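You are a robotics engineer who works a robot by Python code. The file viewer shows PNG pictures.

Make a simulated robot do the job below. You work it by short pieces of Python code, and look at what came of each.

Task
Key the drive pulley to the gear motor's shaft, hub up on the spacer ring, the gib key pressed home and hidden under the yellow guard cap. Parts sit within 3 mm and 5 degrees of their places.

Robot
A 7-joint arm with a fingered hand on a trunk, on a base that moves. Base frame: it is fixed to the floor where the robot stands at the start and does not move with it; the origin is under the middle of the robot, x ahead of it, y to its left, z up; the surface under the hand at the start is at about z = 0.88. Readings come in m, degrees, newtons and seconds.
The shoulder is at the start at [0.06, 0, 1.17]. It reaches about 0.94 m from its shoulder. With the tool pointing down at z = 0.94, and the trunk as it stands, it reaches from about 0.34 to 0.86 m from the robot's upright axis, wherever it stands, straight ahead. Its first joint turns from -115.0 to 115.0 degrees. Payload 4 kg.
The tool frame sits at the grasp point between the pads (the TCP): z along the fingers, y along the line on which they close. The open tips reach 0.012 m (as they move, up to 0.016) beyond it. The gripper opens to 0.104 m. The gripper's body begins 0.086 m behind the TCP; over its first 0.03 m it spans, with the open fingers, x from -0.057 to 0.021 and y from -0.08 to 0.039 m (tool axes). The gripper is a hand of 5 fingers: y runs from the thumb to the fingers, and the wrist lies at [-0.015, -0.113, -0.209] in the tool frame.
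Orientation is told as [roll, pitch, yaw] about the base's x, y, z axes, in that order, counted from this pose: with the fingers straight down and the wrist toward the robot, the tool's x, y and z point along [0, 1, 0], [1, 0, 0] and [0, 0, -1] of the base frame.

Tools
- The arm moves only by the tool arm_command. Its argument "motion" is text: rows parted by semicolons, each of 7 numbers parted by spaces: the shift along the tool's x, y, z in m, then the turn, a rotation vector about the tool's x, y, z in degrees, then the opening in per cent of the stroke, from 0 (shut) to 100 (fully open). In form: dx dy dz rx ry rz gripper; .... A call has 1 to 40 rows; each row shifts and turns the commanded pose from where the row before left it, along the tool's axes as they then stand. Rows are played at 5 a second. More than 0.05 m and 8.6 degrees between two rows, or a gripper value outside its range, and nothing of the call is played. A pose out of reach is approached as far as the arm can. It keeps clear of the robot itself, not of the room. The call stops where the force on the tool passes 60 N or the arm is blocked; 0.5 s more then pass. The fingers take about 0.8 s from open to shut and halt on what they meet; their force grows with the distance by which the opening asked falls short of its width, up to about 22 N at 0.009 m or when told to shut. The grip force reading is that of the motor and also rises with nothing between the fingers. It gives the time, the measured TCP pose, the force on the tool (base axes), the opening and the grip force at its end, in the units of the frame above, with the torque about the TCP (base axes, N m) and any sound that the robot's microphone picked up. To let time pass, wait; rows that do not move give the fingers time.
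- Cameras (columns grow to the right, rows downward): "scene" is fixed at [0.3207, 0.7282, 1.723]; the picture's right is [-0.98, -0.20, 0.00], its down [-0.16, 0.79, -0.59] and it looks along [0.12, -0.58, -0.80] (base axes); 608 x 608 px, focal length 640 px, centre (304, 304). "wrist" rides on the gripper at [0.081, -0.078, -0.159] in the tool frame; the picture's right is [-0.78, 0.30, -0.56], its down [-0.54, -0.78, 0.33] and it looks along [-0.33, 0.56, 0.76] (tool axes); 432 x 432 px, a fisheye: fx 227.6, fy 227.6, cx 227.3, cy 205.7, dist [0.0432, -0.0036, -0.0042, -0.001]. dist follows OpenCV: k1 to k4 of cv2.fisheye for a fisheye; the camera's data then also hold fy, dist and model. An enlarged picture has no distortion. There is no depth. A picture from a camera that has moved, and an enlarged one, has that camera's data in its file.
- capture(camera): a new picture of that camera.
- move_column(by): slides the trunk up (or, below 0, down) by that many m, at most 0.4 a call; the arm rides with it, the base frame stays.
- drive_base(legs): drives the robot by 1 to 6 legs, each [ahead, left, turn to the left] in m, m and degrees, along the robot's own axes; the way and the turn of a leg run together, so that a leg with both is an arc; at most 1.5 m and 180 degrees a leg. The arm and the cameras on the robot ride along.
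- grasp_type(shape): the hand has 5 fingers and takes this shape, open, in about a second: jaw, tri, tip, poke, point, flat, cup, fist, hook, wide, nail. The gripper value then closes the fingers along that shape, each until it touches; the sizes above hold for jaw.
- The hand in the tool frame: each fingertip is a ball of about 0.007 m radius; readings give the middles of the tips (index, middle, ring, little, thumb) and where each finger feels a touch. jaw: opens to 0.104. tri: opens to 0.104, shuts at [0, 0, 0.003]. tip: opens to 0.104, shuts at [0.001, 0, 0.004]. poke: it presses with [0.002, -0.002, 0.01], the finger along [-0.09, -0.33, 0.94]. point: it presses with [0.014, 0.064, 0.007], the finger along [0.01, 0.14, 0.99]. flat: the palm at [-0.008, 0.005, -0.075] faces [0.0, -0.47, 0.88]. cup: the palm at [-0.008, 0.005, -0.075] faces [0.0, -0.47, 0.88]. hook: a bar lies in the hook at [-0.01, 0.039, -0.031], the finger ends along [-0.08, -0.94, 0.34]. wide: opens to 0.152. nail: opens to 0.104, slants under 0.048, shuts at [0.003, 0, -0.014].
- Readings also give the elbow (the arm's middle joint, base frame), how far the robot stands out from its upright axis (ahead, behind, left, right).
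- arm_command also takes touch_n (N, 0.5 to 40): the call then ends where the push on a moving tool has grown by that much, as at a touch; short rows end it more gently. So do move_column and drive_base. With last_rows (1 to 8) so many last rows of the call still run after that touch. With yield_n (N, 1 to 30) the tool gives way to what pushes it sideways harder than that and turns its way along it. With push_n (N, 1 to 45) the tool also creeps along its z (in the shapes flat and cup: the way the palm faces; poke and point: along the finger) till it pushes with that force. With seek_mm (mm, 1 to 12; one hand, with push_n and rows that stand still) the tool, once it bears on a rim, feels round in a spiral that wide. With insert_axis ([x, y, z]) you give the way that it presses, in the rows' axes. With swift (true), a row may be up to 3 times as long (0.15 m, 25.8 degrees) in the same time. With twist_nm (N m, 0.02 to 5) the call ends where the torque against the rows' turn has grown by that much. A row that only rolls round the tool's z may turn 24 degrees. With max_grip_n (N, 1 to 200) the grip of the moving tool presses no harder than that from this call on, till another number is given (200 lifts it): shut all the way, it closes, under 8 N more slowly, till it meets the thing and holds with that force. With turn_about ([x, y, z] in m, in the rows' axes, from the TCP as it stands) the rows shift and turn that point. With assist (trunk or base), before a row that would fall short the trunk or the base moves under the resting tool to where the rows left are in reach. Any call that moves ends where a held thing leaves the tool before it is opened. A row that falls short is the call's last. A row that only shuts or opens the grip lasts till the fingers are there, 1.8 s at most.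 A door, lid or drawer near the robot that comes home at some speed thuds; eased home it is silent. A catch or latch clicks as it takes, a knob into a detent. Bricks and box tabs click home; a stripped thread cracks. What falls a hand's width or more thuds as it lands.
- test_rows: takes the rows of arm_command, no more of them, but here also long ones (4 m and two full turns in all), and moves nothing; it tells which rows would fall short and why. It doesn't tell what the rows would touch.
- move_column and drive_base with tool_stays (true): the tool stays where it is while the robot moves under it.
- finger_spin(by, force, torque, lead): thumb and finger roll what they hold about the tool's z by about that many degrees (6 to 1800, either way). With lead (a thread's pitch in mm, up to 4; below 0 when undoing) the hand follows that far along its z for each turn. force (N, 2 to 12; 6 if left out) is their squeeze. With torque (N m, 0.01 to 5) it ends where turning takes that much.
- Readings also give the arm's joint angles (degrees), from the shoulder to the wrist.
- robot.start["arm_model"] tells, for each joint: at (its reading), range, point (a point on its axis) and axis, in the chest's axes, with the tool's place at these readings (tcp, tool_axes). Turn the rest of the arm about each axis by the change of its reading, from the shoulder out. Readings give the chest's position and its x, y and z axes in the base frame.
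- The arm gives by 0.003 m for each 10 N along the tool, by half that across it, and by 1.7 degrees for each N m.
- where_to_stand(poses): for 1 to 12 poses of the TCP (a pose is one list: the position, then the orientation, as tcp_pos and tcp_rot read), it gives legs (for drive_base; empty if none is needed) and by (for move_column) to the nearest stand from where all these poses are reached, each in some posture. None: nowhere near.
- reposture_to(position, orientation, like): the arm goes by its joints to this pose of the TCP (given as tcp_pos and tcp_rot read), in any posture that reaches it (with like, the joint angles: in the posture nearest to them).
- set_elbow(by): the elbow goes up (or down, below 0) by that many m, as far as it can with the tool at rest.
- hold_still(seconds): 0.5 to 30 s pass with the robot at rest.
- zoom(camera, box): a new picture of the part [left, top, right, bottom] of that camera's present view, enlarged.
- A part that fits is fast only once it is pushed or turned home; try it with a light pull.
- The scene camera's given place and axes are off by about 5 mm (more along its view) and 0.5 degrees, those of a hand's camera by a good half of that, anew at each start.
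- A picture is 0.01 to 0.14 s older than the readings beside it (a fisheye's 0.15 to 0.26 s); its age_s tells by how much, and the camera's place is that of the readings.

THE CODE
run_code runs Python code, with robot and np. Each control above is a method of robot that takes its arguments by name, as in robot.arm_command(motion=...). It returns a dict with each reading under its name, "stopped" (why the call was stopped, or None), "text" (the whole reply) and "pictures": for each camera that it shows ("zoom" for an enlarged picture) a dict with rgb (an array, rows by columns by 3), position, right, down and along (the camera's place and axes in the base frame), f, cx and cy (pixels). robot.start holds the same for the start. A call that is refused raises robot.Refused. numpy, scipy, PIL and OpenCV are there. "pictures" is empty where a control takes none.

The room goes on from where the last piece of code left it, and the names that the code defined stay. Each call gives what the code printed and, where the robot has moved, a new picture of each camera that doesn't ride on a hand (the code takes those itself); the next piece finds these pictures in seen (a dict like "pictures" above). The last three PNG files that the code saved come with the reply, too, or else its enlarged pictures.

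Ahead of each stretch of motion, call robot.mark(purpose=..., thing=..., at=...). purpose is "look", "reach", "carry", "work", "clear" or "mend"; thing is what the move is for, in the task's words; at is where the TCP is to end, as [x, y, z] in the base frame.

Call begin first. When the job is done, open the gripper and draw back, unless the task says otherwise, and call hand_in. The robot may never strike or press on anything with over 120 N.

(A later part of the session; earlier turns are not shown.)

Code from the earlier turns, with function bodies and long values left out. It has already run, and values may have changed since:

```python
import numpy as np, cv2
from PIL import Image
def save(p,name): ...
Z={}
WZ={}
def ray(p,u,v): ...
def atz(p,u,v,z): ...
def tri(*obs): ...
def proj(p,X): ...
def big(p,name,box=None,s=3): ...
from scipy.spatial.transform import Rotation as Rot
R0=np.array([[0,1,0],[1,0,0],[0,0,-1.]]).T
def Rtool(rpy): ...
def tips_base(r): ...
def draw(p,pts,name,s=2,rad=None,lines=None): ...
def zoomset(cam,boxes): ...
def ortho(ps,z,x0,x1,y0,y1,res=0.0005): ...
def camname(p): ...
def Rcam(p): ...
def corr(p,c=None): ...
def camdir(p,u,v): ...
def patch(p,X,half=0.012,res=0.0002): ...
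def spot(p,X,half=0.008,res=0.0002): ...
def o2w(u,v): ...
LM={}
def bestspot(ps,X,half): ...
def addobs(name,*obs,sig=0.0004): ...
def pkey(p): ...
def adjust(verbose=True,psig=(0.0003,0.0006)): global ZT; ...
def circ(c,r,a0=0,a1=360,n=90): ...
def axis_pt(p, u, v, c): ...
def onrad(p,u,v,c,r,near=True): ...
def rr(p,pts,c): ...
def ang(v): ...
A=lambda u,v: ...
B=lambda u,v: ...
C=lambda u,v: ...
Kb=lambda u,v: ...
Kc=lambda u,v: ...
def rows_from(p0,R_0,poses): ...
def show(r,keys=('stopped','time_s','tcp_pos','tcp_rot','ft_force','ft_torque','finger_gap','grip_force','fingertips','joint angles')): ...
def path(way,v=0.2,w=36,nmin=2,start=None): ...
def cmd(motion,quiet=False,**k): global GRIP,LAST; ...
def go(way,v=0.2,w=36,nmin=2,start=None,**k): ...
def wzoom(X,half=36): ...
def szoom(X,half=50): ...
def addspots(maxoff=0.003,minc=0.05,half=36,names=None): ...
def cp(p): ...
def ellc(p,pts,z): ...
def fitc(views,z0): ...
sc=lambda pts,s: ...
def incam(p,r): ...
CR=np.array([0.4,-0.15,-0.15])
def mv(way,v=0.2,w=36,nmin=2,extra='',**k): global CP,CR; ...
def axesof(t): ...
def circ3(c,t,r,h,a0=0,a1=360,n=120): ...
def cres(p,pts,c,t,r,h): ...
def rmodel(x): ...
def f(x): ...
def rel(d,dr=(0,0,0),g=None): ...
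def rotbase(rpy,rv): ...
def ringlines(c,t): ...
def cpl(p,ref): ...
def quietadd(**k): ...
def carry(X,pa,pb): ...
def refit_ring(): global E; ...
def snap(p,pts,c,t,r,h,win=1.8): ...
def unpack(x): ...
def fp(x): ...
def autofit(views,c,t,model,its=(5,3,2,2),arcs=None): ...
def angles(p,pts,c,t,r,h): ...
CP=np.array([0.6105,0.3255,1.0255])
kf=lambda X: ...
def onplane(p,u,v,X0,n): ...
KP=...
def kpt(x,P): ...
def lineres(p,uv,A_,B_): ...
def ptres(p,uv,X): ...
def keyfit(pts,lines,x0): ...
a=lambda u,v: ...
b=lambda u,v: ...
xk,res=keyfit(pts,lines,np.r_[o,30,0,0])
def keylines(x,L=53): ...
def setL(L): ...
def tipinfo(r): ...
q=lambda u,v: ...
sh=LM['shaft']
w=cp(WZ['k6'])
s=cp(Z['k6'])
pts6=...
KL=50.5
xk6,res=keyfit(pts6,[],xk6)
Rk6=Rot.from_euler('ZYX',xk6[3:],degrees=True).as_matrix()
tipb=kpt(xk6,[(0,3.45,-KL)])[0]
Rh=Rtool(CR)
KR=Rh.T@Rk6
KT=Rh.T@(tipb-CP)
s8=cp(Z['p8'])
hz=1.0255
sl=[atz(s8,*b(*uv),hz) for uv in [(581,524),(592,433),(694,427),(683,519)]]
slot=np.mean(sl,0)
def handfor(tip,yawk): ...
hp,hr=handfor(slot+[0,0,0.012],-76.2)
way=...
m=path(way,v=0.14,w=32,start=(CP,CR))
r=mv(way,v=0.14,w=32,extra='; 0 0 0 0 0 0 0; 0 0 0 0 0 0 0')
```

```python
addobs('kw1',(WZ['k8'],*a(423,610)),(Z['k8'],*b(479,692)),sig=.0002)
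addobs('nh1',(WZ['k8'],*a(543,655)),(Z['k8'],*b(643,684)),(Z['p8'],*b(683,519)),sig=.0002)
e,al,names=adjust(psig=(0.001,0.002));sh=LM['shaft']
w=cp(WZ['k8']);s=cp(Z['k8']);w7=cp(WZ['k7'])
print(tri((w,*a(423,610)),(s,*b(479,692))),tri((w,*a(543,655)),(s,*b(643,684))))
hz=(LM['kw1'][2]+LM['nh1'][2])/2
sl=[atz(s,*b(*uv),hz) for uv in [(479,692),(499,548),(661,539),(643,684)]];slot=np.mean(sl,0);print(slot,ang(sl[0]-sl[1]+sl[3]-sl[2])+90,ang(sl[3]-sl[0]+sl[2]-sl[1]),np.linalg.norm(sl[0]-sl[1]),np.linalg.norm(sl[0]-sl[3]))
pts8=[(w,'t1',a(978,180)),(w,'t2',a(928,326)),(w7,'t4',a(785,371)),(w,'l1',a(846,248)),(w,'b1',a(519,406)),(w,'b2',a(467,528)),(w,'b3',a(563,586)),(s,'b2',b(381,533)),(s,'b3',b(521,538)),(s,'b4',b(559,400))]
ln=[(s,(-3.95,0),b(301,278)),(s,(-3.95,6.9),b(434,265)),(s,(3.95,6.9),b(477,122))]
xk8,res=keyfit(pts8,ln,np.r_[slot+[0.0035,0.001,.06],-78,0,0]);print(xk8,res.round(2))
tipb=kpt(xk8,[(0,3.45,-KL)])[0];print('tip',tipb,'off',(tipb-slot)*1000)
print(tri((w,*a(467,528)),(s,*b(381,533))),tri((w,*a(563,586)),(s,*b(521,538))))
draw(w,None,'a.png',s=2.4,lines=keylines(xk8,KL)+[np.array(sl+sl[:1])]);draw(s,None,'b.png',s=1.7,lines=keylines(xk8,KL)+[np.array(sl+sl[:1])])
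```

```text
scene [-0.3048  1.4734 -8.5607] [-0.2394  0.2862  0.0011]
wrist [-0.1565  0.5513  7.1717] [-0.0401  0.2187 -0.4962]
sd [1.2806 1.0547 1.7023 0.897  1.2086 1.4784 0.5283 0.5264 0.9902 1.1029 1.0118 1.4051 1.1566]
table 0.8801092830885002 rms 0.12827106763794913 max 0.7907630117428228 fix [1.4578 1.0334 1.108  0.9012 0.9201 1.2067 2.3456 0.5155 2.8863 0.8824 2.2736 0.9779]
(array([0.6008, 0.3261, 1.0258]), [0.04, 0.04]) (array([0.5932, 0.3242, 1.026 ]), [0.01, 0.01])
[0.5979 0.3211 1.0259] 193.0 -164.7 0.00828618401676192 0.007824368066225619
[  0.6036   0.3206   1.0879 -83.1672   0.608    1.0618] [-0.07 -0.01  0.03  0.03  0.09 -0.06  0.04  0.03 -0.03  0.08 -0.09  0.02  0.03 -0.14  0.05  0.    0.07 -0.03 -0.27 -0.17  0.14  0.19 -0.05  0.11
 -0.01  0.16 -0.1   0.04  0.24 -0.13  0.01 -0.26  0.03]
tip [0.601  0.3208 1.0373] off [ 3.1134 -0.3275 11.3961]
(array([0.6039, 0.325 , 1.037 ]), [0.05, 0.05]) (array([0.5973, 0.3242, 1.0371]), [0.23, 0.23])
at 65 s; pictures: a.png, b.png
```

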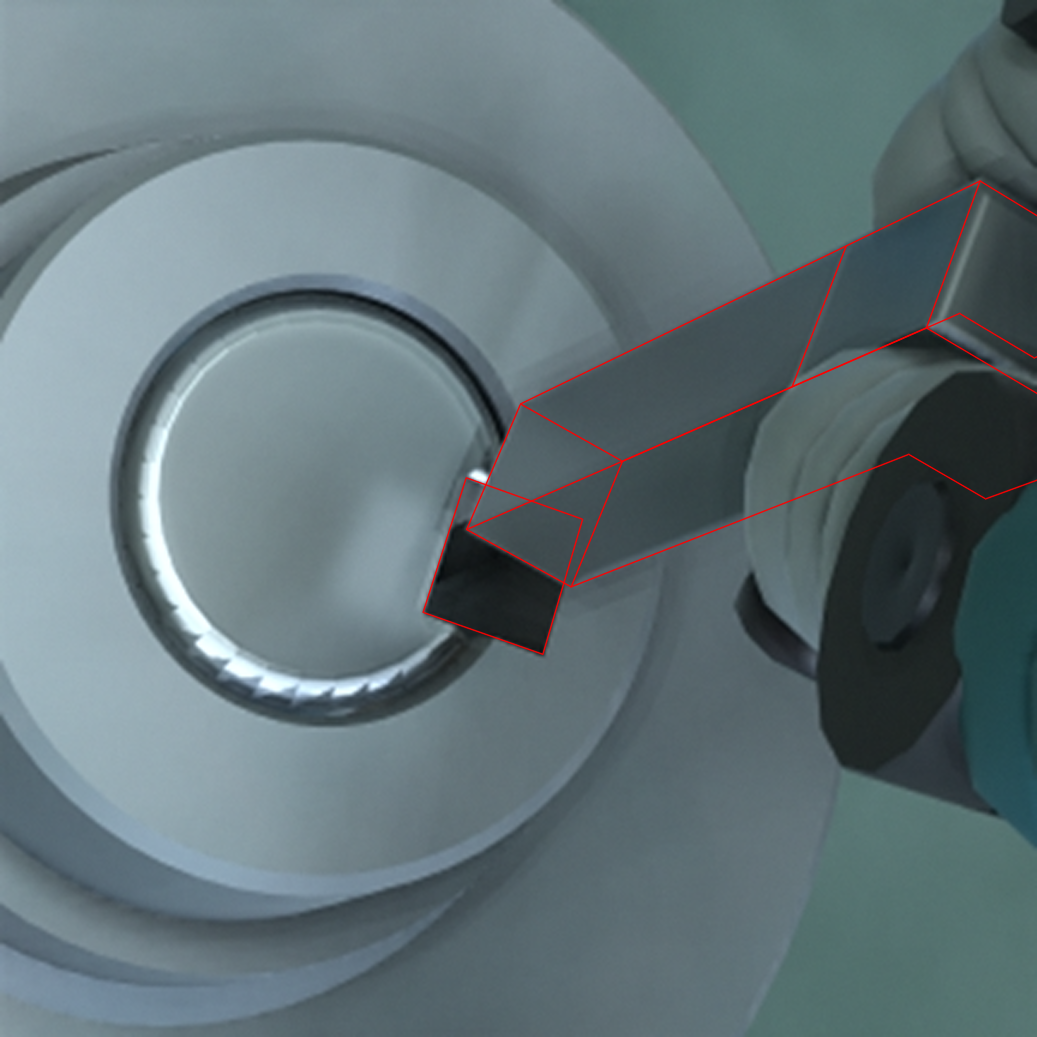

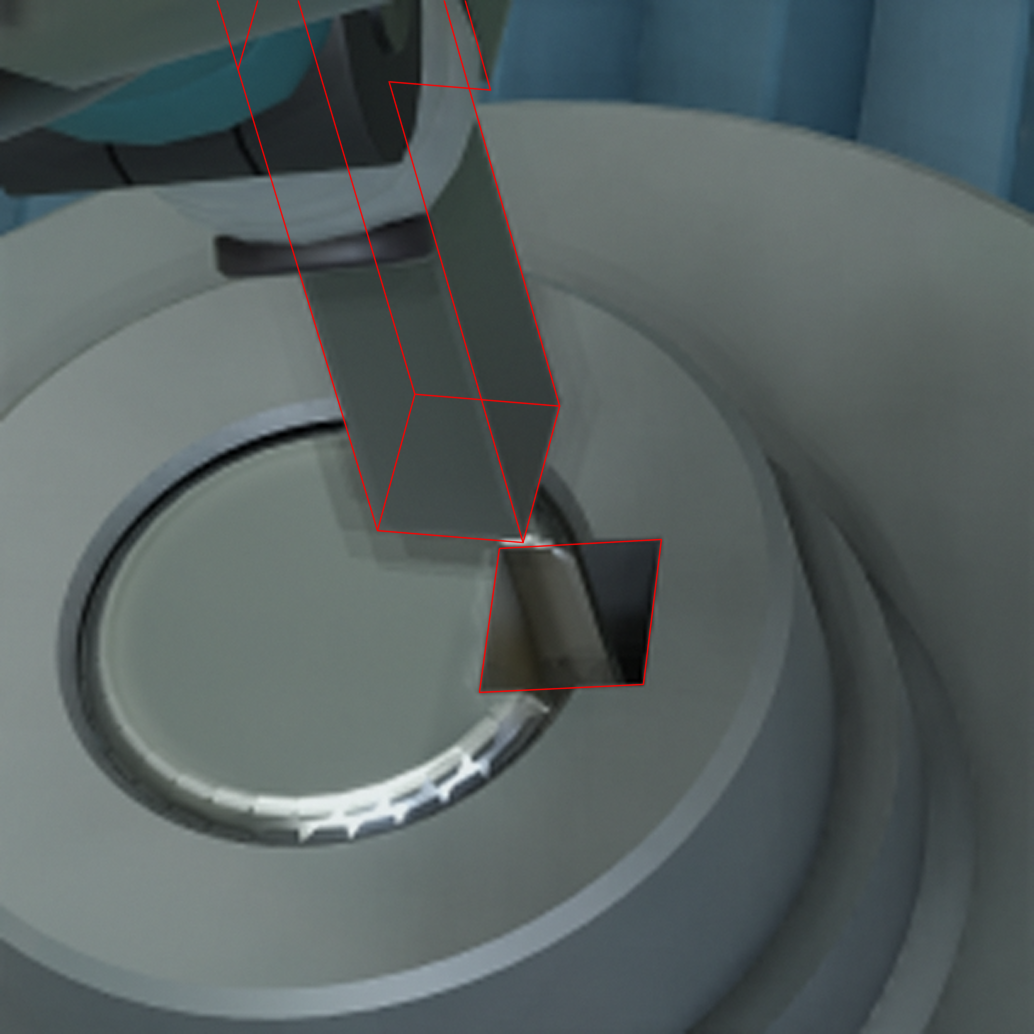

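```python
KP.update(b3=(-3.95,6.6,-KL),b4=(3.95,6.6,-KL))
def setkey(x):
    global KR,KT
    Rh=Rtool(CR);KR=Rh.T@Rot.from_euler('ZYX',x[3:],degrees=True).as_matrix();KT=Rh.T@(kpt(x,[(0,3.3,-KL)])[0]-CP)
setkey(xk8)
hp,hr=handfor(slot+[0,0,0.0035],-76.2);print(hp-CP,hr-CR)
r=mv([(hp,hr,0)],v=0.015,w=12,extra='; 0 0 0 0 0 0 0; 0 0 0 0 0 0 0',quiet=True);print(r['tcp_pos'],r['tcp_rot'],tipinfo(r))
WZ['k9']=wzoom(slot+[0,0,0.018],24);Z['k9']=szoom(slot+[0,0,0.008],15)
print(quietadd(maxoff=0.005))
big(WZ['k9'],'a.png',s=2.4);big(Z['k9'],'b.png',s=1.7)
```

```text
[-0.0022  0.0004 -0.0078] [-1.0688 -0.596   6.9963]
[0.5944, 0.3188, 1.078] [1.9, -1.4, -75.8] (66.9, array([0.0005, 0.0074, 0.0038]), array([ 0.0011, -0.0102,  0.0034]), -2.0, 13.6)
9
at 67 s; pictures: scene, a.png, b.png
```

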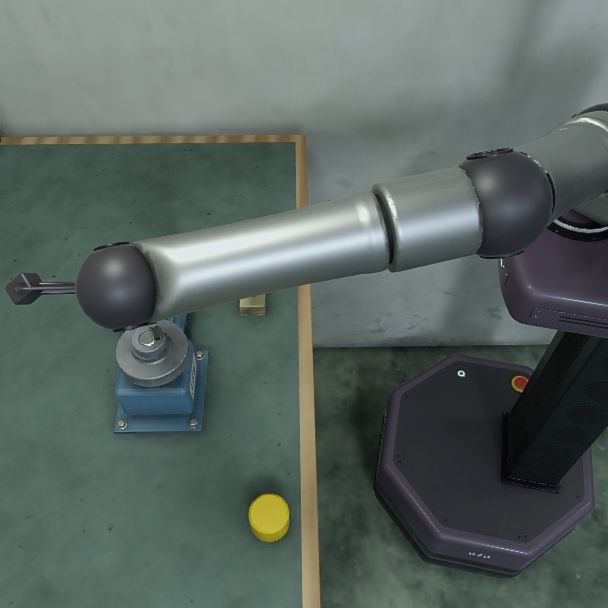

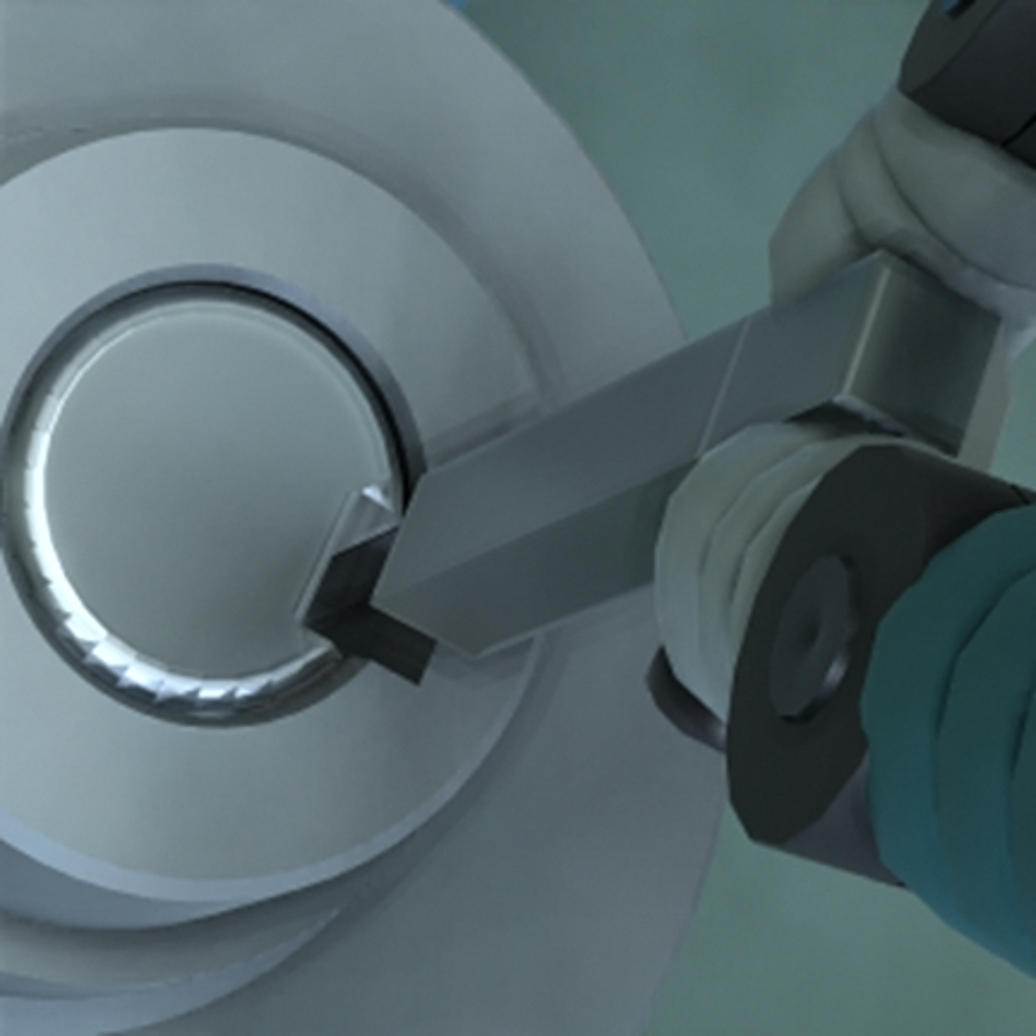

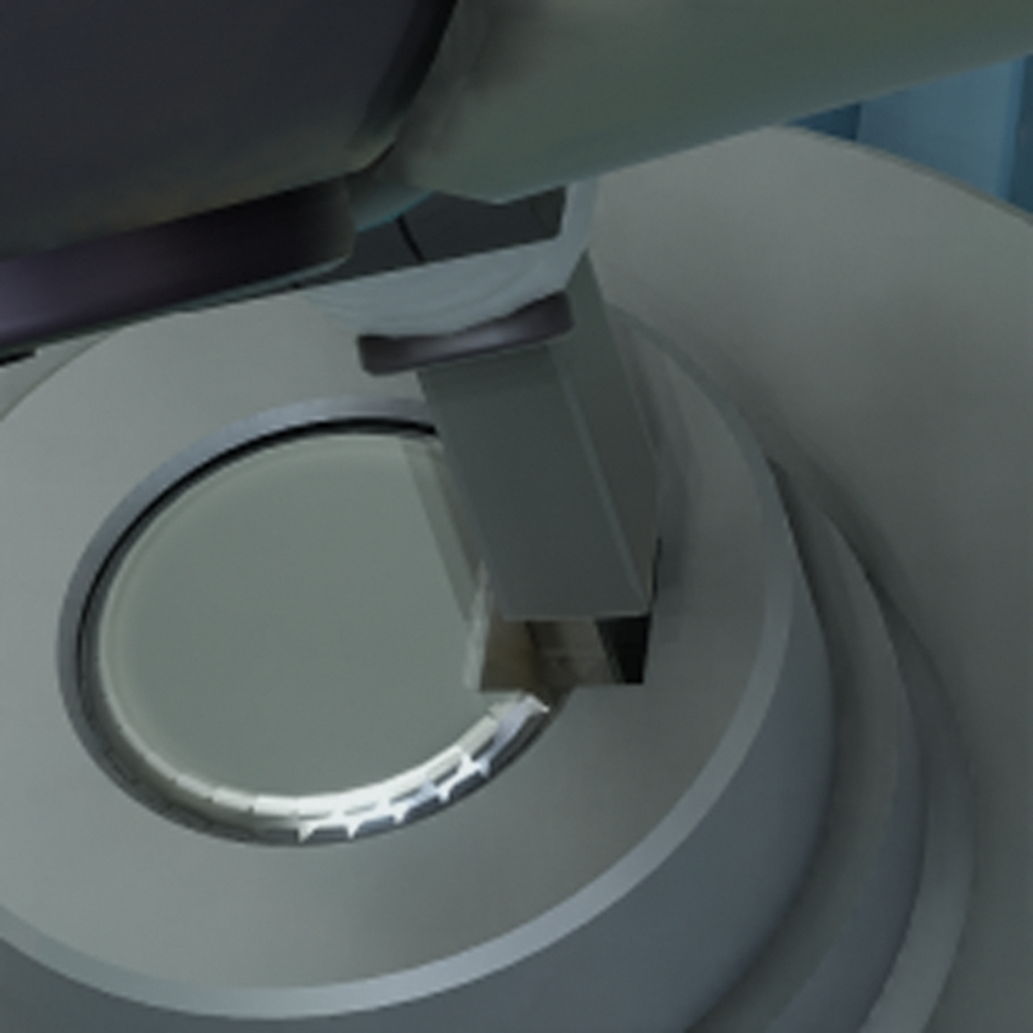

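```python
addobs('kw1',(WZ['k9'],*a(303,622)),sig=.0002);addobs('nh1',(WZ['k9'],*a(418,686)),sig=.0002)
e,al,names=adjust(psig=(0.001,0.002),verbose=False)
def slotnow():
    s=cp(Z['k8']);hz=(LM['kw1'][2]+LM['nh1'][2])/2
    sl=[atz(s,*b(*uv),hz) for uv in [(479,692),(499,548),(661,539),(643,684)]];return sl,np.mean(sl,0)
sl,slot=slotnow()
w=cp(WZ['k9']);s=cp(Z['k9'])
pts9=[(w,'t1',a(880,249)),(w,'t2',a(834,402)),(w,'t4',a(1003,316)),(w,'l1',a(748,317)),(w,'b1',a(422,475)),(w,'b2',a(371,602)),(w,'b3',a(474,657)),(s,'b2',b(503,619)),(s,'b3',b(641,614)),(s,'b4',b(662,470))]
ln=[(s,(-3.95,0),b(419,374)),(s,(-3.95,6.9),b(552,345)),(s,(3.95,6.9),b(588,256))]
xk9,res=keyfit(pts9,ln,np.r_[slot+[0.0035,0.001,.055],-76,0,0]);print(xk9,np.abs(res).max())
d=np.array([np.cos(np.radians(193.8)),np.sin(np.radians(193.8)),0]);tq=np.array([-d[1],d[0],0])
sf=lambda X:np.round(np.array([(X-slot)@d,(X-slot)@tq,(X-slot)[2]])*1000,2)
tipb=kpt(xk9,[(0,3.3,-KL)])[0];print('tip',tipb,'radial,tang,up',sf(tipb))
for t_ in (tri((w,*a(371,602)),(s,*b(503,619))),tri((w,*a(474,657)),(s,*b(641,614)))): print(sf(t_[0]),t_[1])
print([sf(x) for x in sl],sf(LM['kw1']),sf(LM['nh1']))
draw(w,None,'a.png',s=2.4,lines=keylines(xk9,KL)+[np.array(sl+sl[:1])]);draw(s,None,'b.png',s=1.7,lines=keylines(xk9,KL)+[np.array(sl+sl[:1])])
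```

```text
[  0.6009   0.3209   1.0808 -75.3349   0.1557  -0.5331] 0.28092659281586435
tip [0.5972 0.32   1.0304] radial,tang,up [1.15 1.04 4.53]
[-2.14 -2.88  4.31] [0.06, 0.06]
[ 4.55 -3.03  4.71] [0.13, 0.13]
[array([-3.97, -4.25,  0.  ]), array([-3.83,  4.04,  0.  ]), array([3.94, 4.28, 0.  ]), array([ 3.86, -4.08,  0.  ])] [-3.93 -4.14 -0.06] [ 3.88 -4.15  0.06]
at 67 s; pictures: a.png, b.png
```

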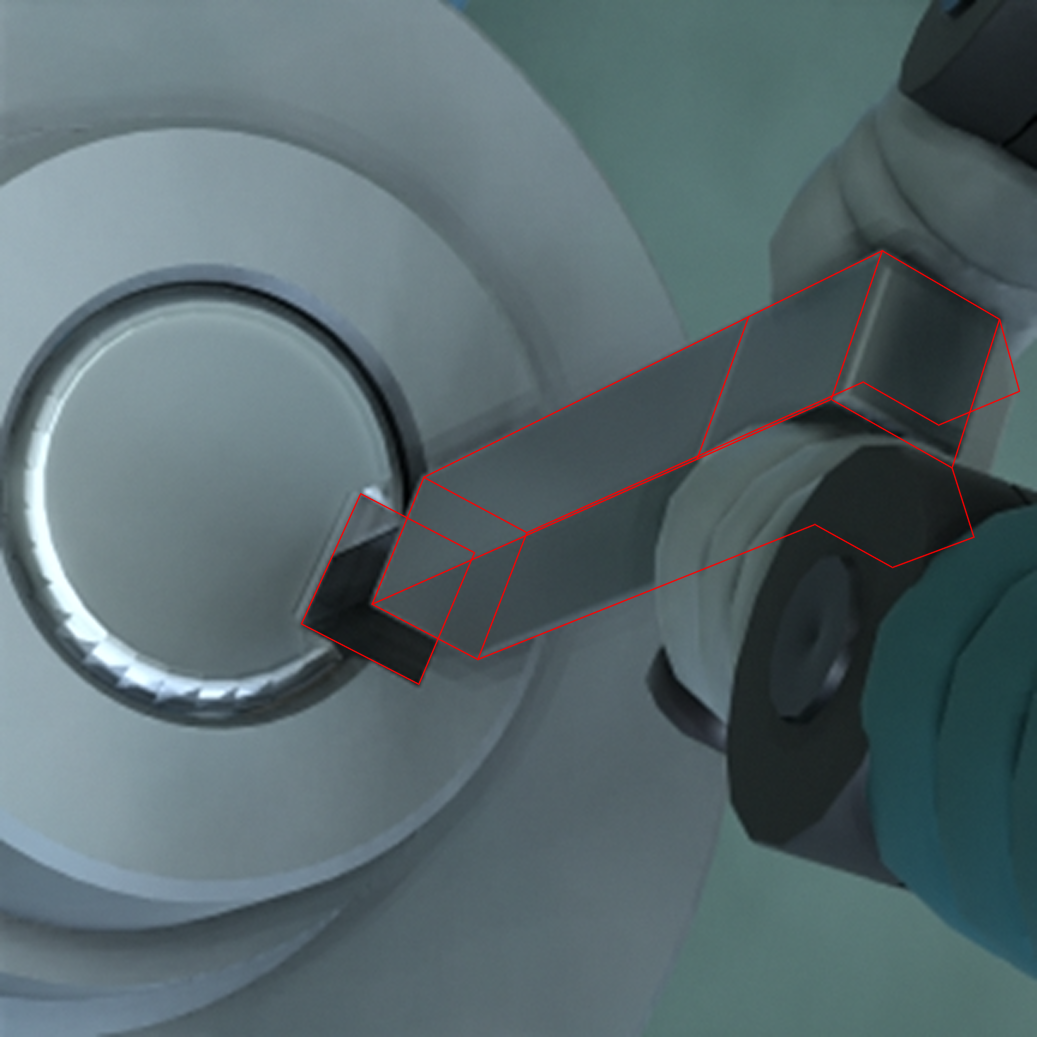

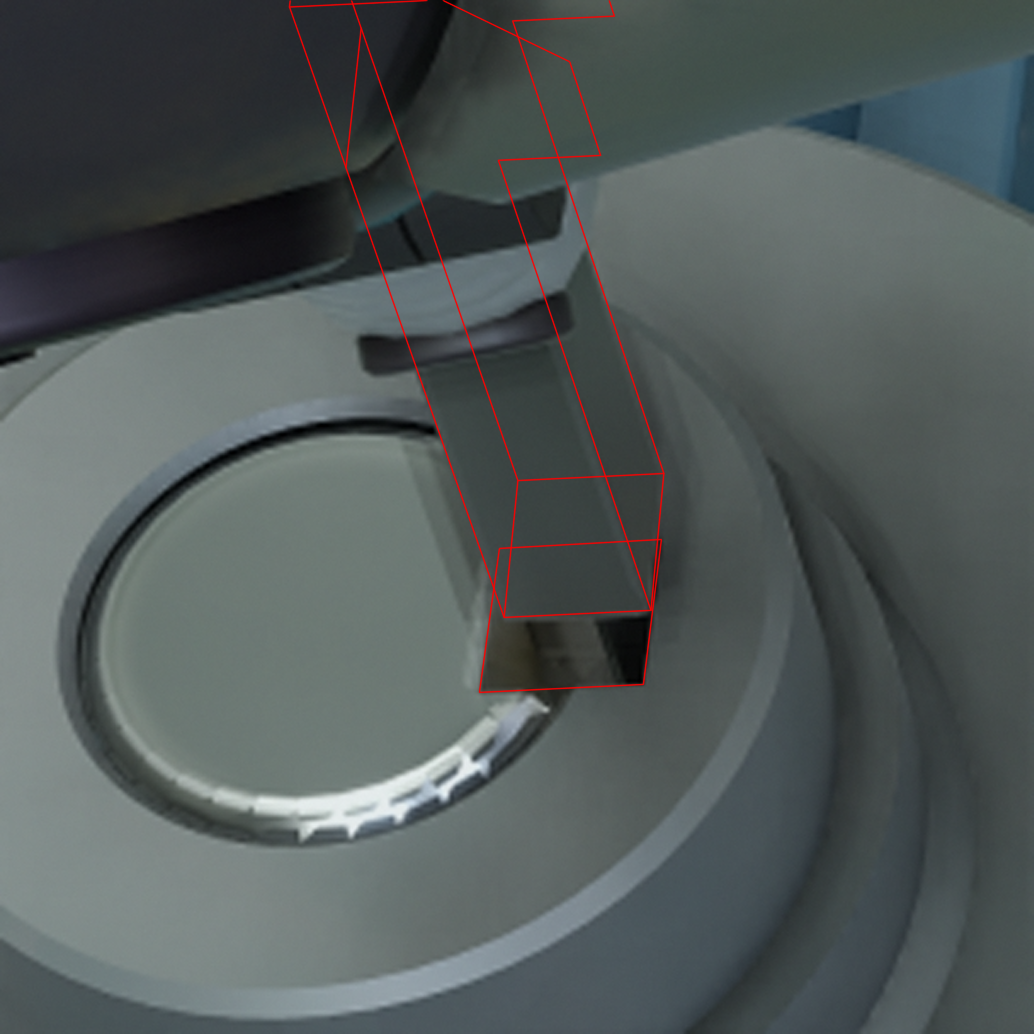

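```python
r=mv([(CP-0.00115*d-0.00104*tq+[0,0,-0.003],CR+[0,0,-0.6],0)],v=0.008,extra='; 0 0 0 0 0 0 0; 0 0 0 0 0 0 0',quiet=True);print(r['tcp_pos'],r['tcp_rot'],tipinfo(r))
WZ['k10']=wzoom(slot+[0,0,0.018],24);Z['k10']=szoom(slot+[0,0,0.008],15)
print(quietadd(maxoff=0.005))
big(WZ['k10'],'a.png',s=2.4);big(Z['k10'],'b.png',s=1.7)
```

```text
[0.5968, 0.3207, 1.0756] [1.9, -1.5, -76.4] (68.4, array([0.0005, 0.0074, 0.0038]), array([ 0.0011, -0.0102,  0.0034]), -2.0, 14.3)
9
at 68 s; pictures: scene, a.png, b.png
```

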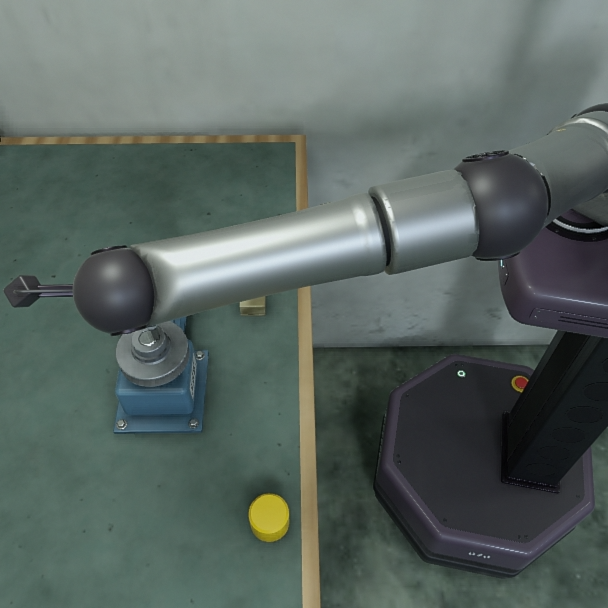

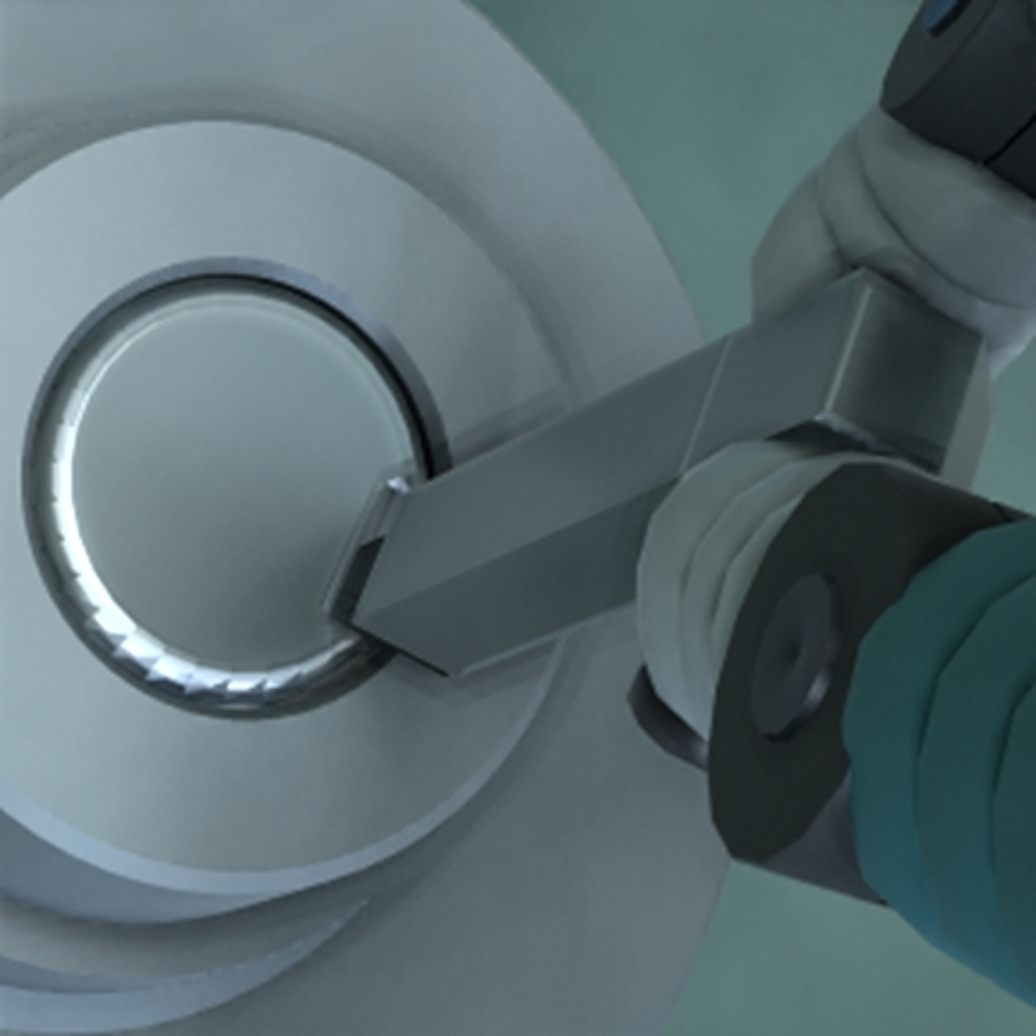

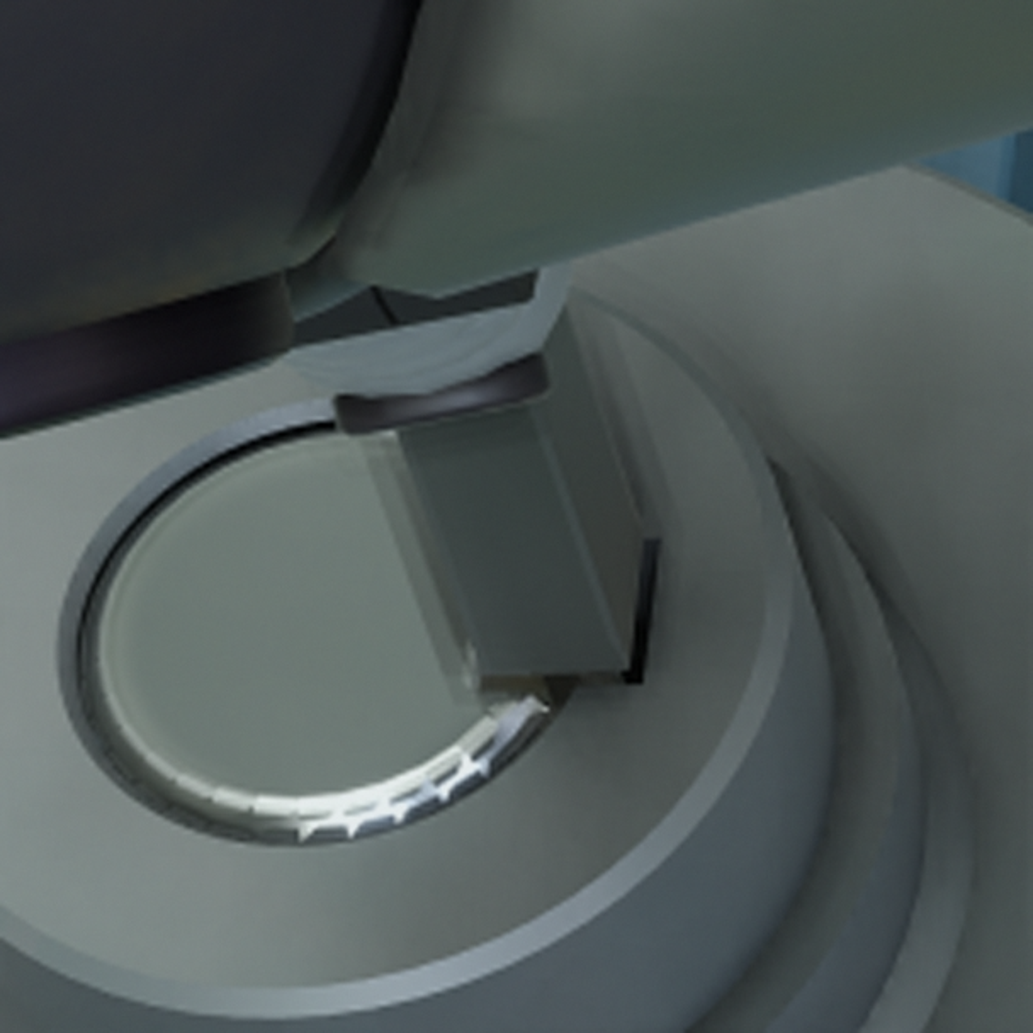

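```python
addobs('kw1',(WZ['k10'],*a(331,615)),sig=.0002);addobs('nh1',(WZ['k10'],*a(446,679)),sig=.0002)
e,al,names=adjust(psig=(0.001,0.002),verbose=False);sl,slot=slotnow()
w=cp(WZ['k10']);s=cp(Z['k10'])
pts10=[(w,'t1',a(862,268)),(w,'t2',a(815,421)),(w,'t4',a(984,335)),(w,'l1',a(730,335)),(w,'b1',a(404,494)),(w,'b2',a(353,621)),(w,'b3',a(455,676)),(s,'b2',b(481,676)),(s,'b3',b(623,671)),(s,'b4',b(645,530))]
ln=[(s,(-3.95,0),b(397,433)),(s,(-3.95,6.9),b(530,408))]
xk10,res=keyfit(pts10,ln,np.r_[slot+[0.0035,0.001,.052],-76,0,0]);print(xk10,np.abs(res).max())
tipb=kpt(xk10,[(0,3.3,-KL)])[0];print('tip',tipb,'radial,tang,up',sf(tipb))
for t_ in (tri((w,*a(353,621)),(s,*b(481,676))),tri((w,*a(455,676)),(s,*b(623,671)))): print(sf(t_[0]),t_[1])
print(sf(LM['kw1']),sf(LM['nh1']))
```

```text
[  0.6016   0.3228   1.0787 -76.3291   0.1933  -0.6018] 0.36591685671715496
tip [0.5978 0.3221 1.0282] radial,tang,up [ 0.01 -0.7   2.26]
[-3.38 -4.65  2.19] [0.12, 0.12]
[ 3.41 -4.7   2.3 ] [0.1, 0.1]
[-3.93 -4.12 -0.05] [ 3.88 -4.15  0.05]
at 68 s; pictures: none, as the robot has not moved
```

```python
r=mv([(CP+0.0006*tq+[0,0,-0.0016],CR,0)],v=0.006,extra='; 0 0 0 0 0 0 0; 0 0 0 0 0 0 0',quiet=True);print(r['tcp_pos'],r['tcp_rot'],tipinfo(r),r['ft_force'])
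WZ['k11']=wzoom(slot+[0,0,0.004],12);Z['k11']=szoom(slot+[0,0,0.008],15)
print(quietadd(maxoff=0.005))
big(WZ['k11'],'a.png',s=2.4);big(Z['k11'],'b.png',s=1.7)
```

```text
[0.5948, 0.3198, 1.0731] [1.9, -1.5, -76.4] (69.7, array([0.0005, 0.0074, 0.0038]), array([ 0.0011, -0.0102,  0.0034]), -2.0, 14.3) [0.1, -0.9, 0.7]
9
at 70 s; pictures: scene, a.png, b.png
```

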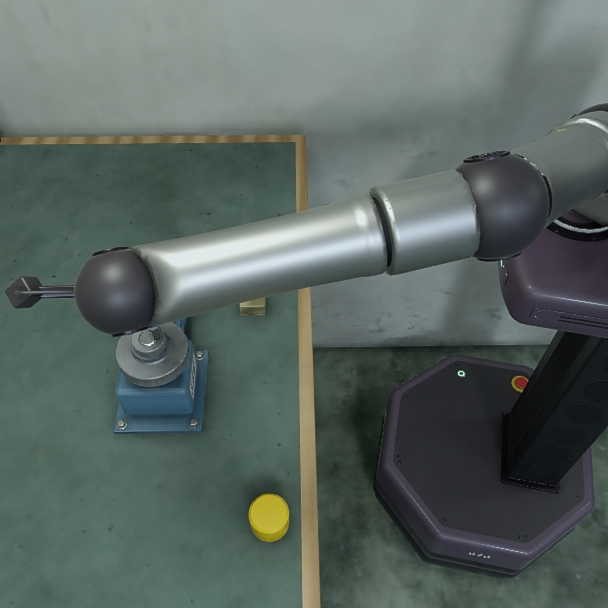

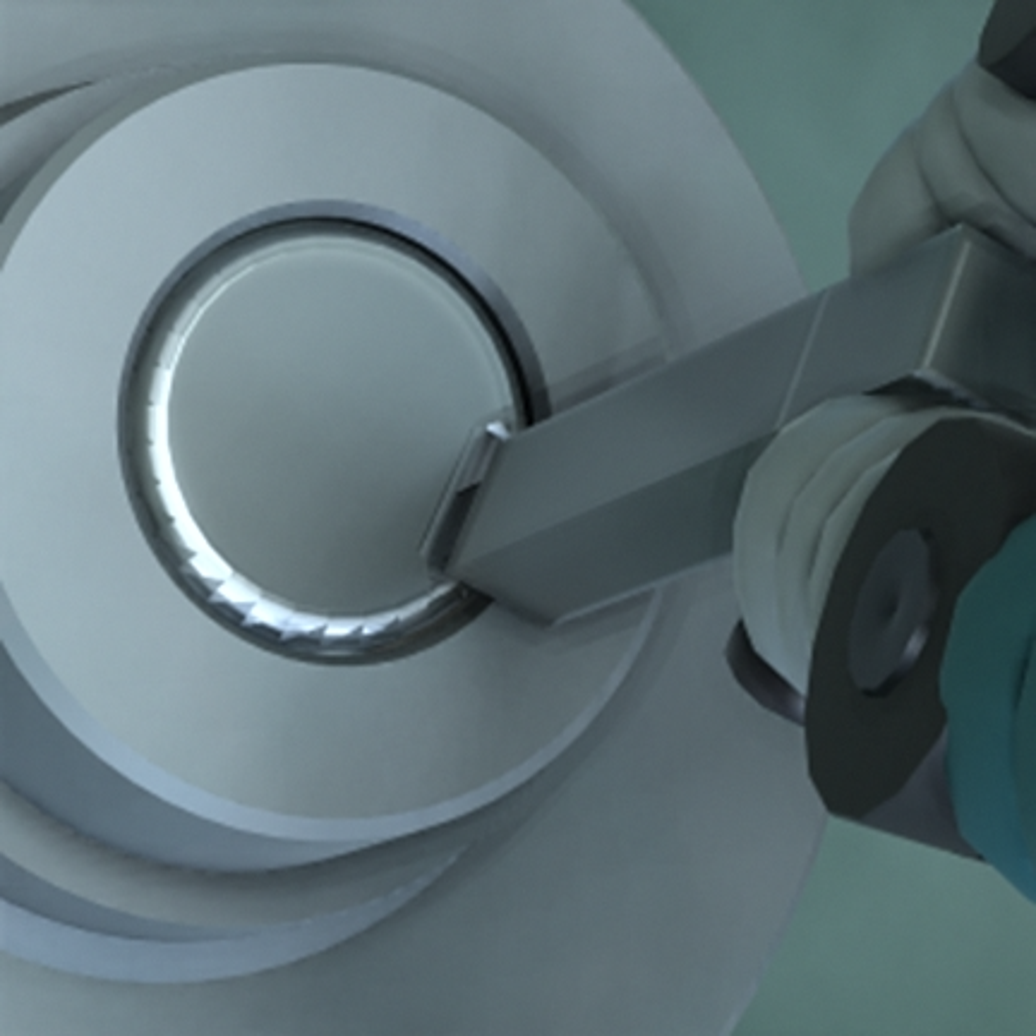

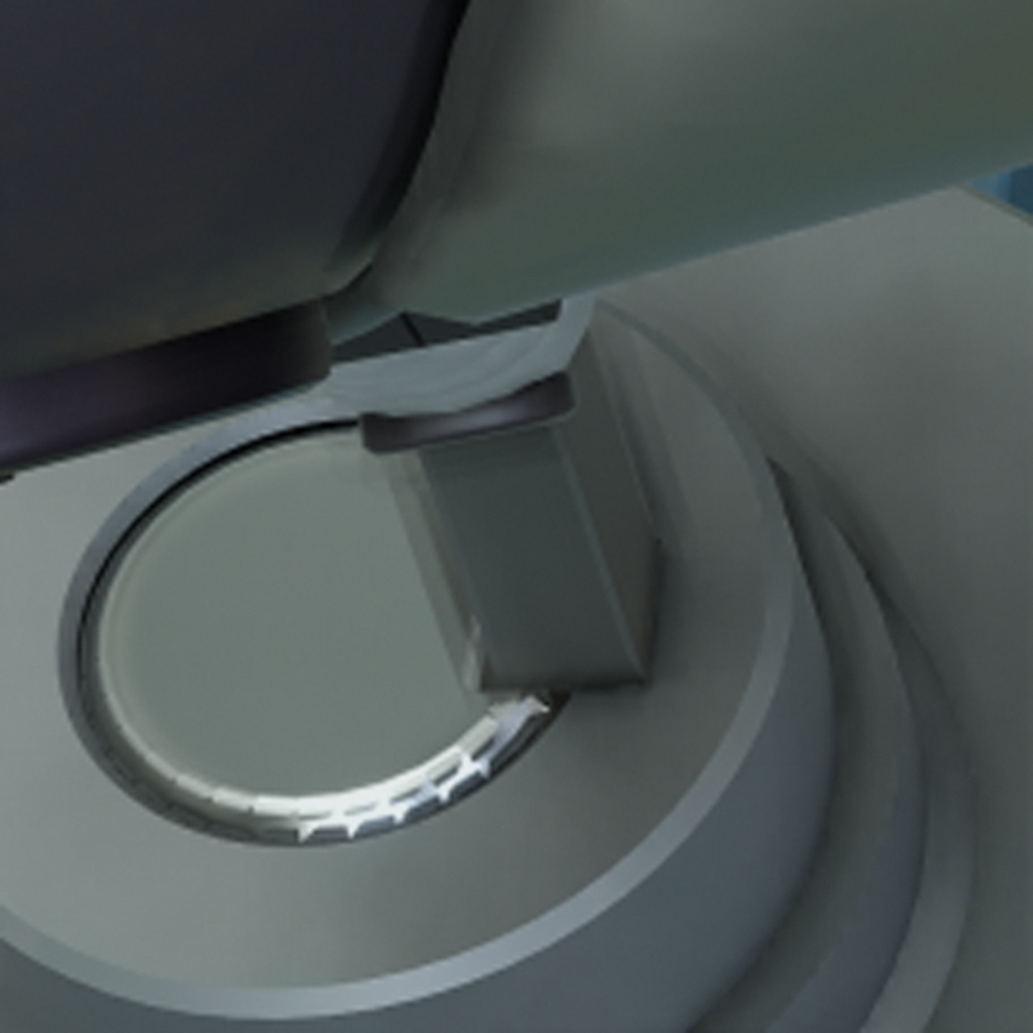

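```python
addobs('kw1',(WZ['k11'],*a(428,566)),sig=.0002)
e,al,names=adjust(psig=(0.001,0.002),verbose=False);sl,slot=slotnow()
w10=cp(WZ['k10']);w=cp(WZ['k11']);s=cp(Z['k11'])
for k in ('b2','b3'): print('carried',k,sf(carry(kpt(xk10,KP[k])[0],w10,w)))
print(sf(tri((w,*a(450,574)),(s,*b(503,692)))[0]),sf(tri((w,*a(552,628)),(s,*b(644,686)))[0]))
im=np.asarray(Z['k11']['rgb']).astype(float)[290:430,260:410];im=np.clip((im-20)*2.4,0,255)
Image.fromarray(im.astype(np.uint8)).resize((900,840),Image.BICUBIC).save('a.png')
im=np.asarray(WZ['k11']['rgb']).astype(float)[160:290,160:290];im=np.clip((im-20)*2.0,0,255)
Image.fromarray(im.astype(np.uint8)).resize((910,910),Image.BICUBIC).save('b.png')
```

```text
carried b2 [-2.73 -4.39  0.52]
carried b3 [ 3.87 -4.41  0.59]
[-2.71 -4.28  0.26] [ 4.06 -4.29  0.41]
at 70 s; pictures: a.png, b.png
```

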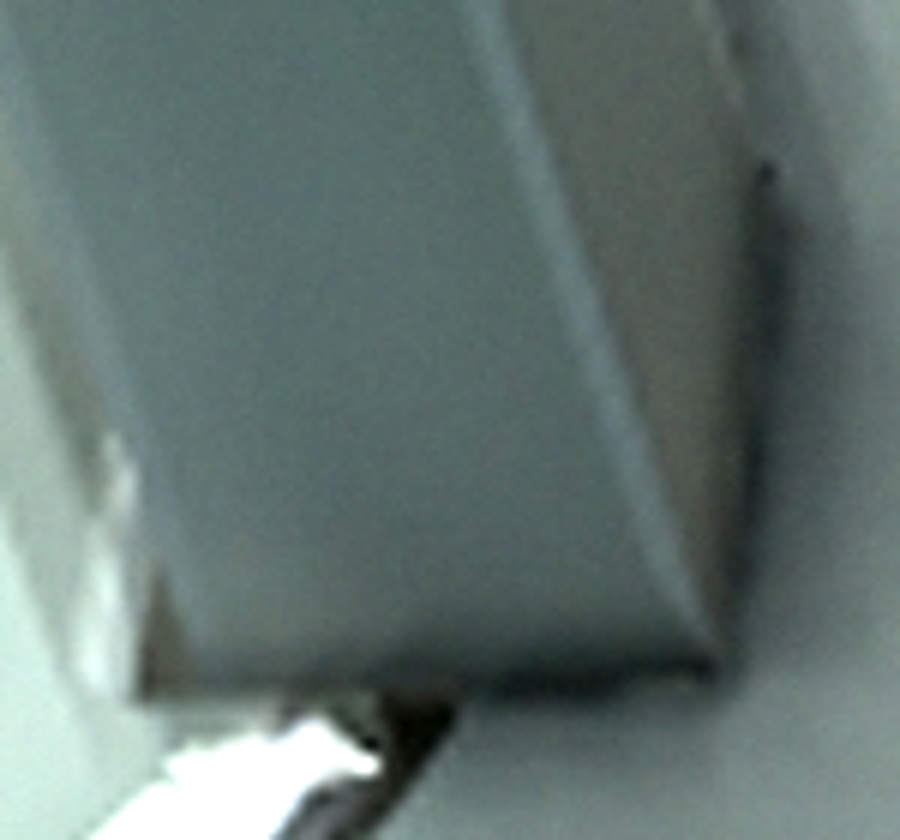

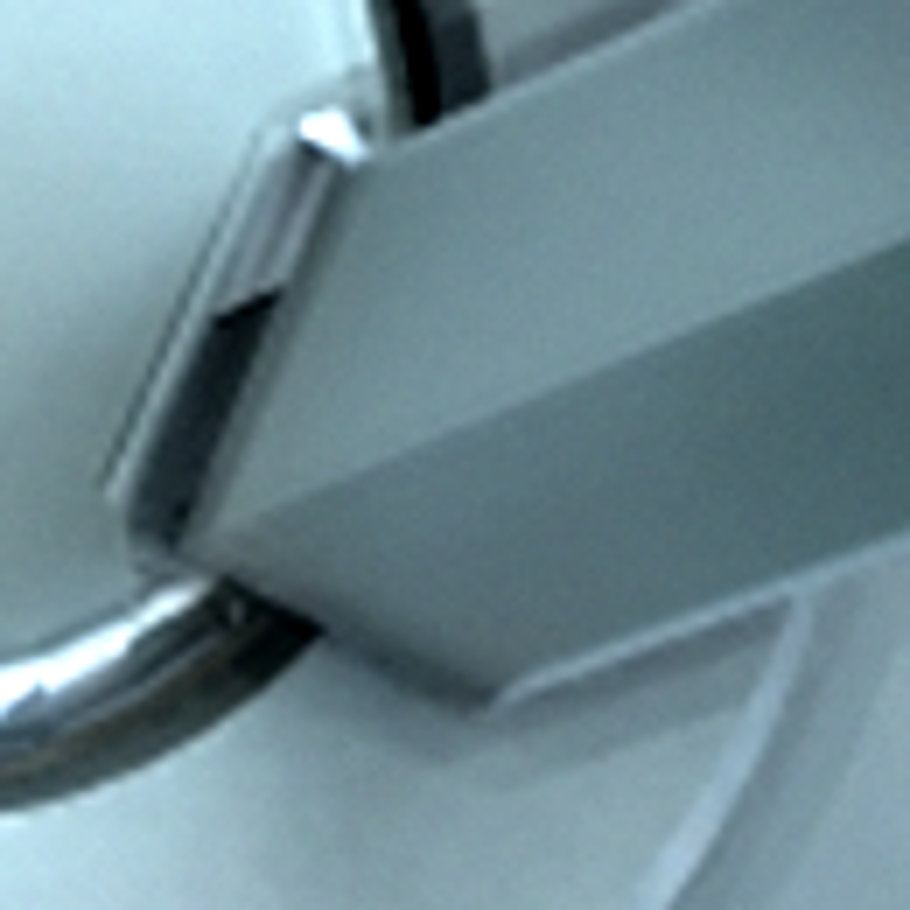

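```python
dd=0.0004*tq-0.0005*d
poses=[(CP+dd,Rtool(CR),0),(CP+dd,Rtool(CR),0)]+[(CP+dd+[0,0,-z],Rtool(CR),0) for z in (0.0005,0.001,0.002,0.003,0.0045,0.006,0.008)]
r=cmd(rows_from(CP,Rtool(CR),poses),touch_n=3);print(tipinfo(r))
if r['stopped'] is None: CP=poses[-1][0]
WZ['k12']=wzoom(slot+[0,0,0.012],24);Z['k12']=szoom(slot+[0,0,0.008],15)
big(WZ['k12'],'a.png',s=2.4);big(Z['k12'],'b.png',s=1.7)
```

```text
time_s: 72.0
tcp_pos: [0.5951, 0.3195, 1.0656]
tcp_rot: [2.0, -1.5, -76.3]
ft_force: [0.4, 0.1, 0.4]
ft_torque: [0.01, 0.01, -0.01]
finger_gap: 0.0022
grip_force: 13.3
shape: tip
fingertips: [[0.0005, 0.0074, 0.0038], [-0.0083, -0.0021, -0.0586], [-0.0258, -0.005, -0.0664], [-0.0374, -0.006, -0.0698], [0.0011, -0.0102, 0.0034]]
touch: [[0.0009, 0.0031, 0.0043], -, -, -, [0.0009, -0.0048, 0.0039]]
joint angles: [-58.6, 68.4, -55.5, 41.7, 12.2, 92.2, 103.0]
elbow: [0.2296, 0.2792, 1.2984]
joints allow a turn about the tool's z of: [20.0, -220.0]
trunk travel left (down, up): [-0.75, 0.24]
robot x, y, heading: [0.0001, -0.0024, -0.2]
stands out: [0.626, 0.276, 0.495, 0.276]
chest position: [0.0019, 0.0044, 1.1709]
chest axes: [[1.0, 0.0, -0.0016], [0.0, 1.0, -0.0024], [0.0016, 0.0024, 1.0]]
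(72.0, array([0.0005, 0.0074, 0.0038]), array([ 0.0011, -0.0102,  0.0034]), -2.0, 13.3)
at 72 s; pictures: scene, a.png, b.png
```

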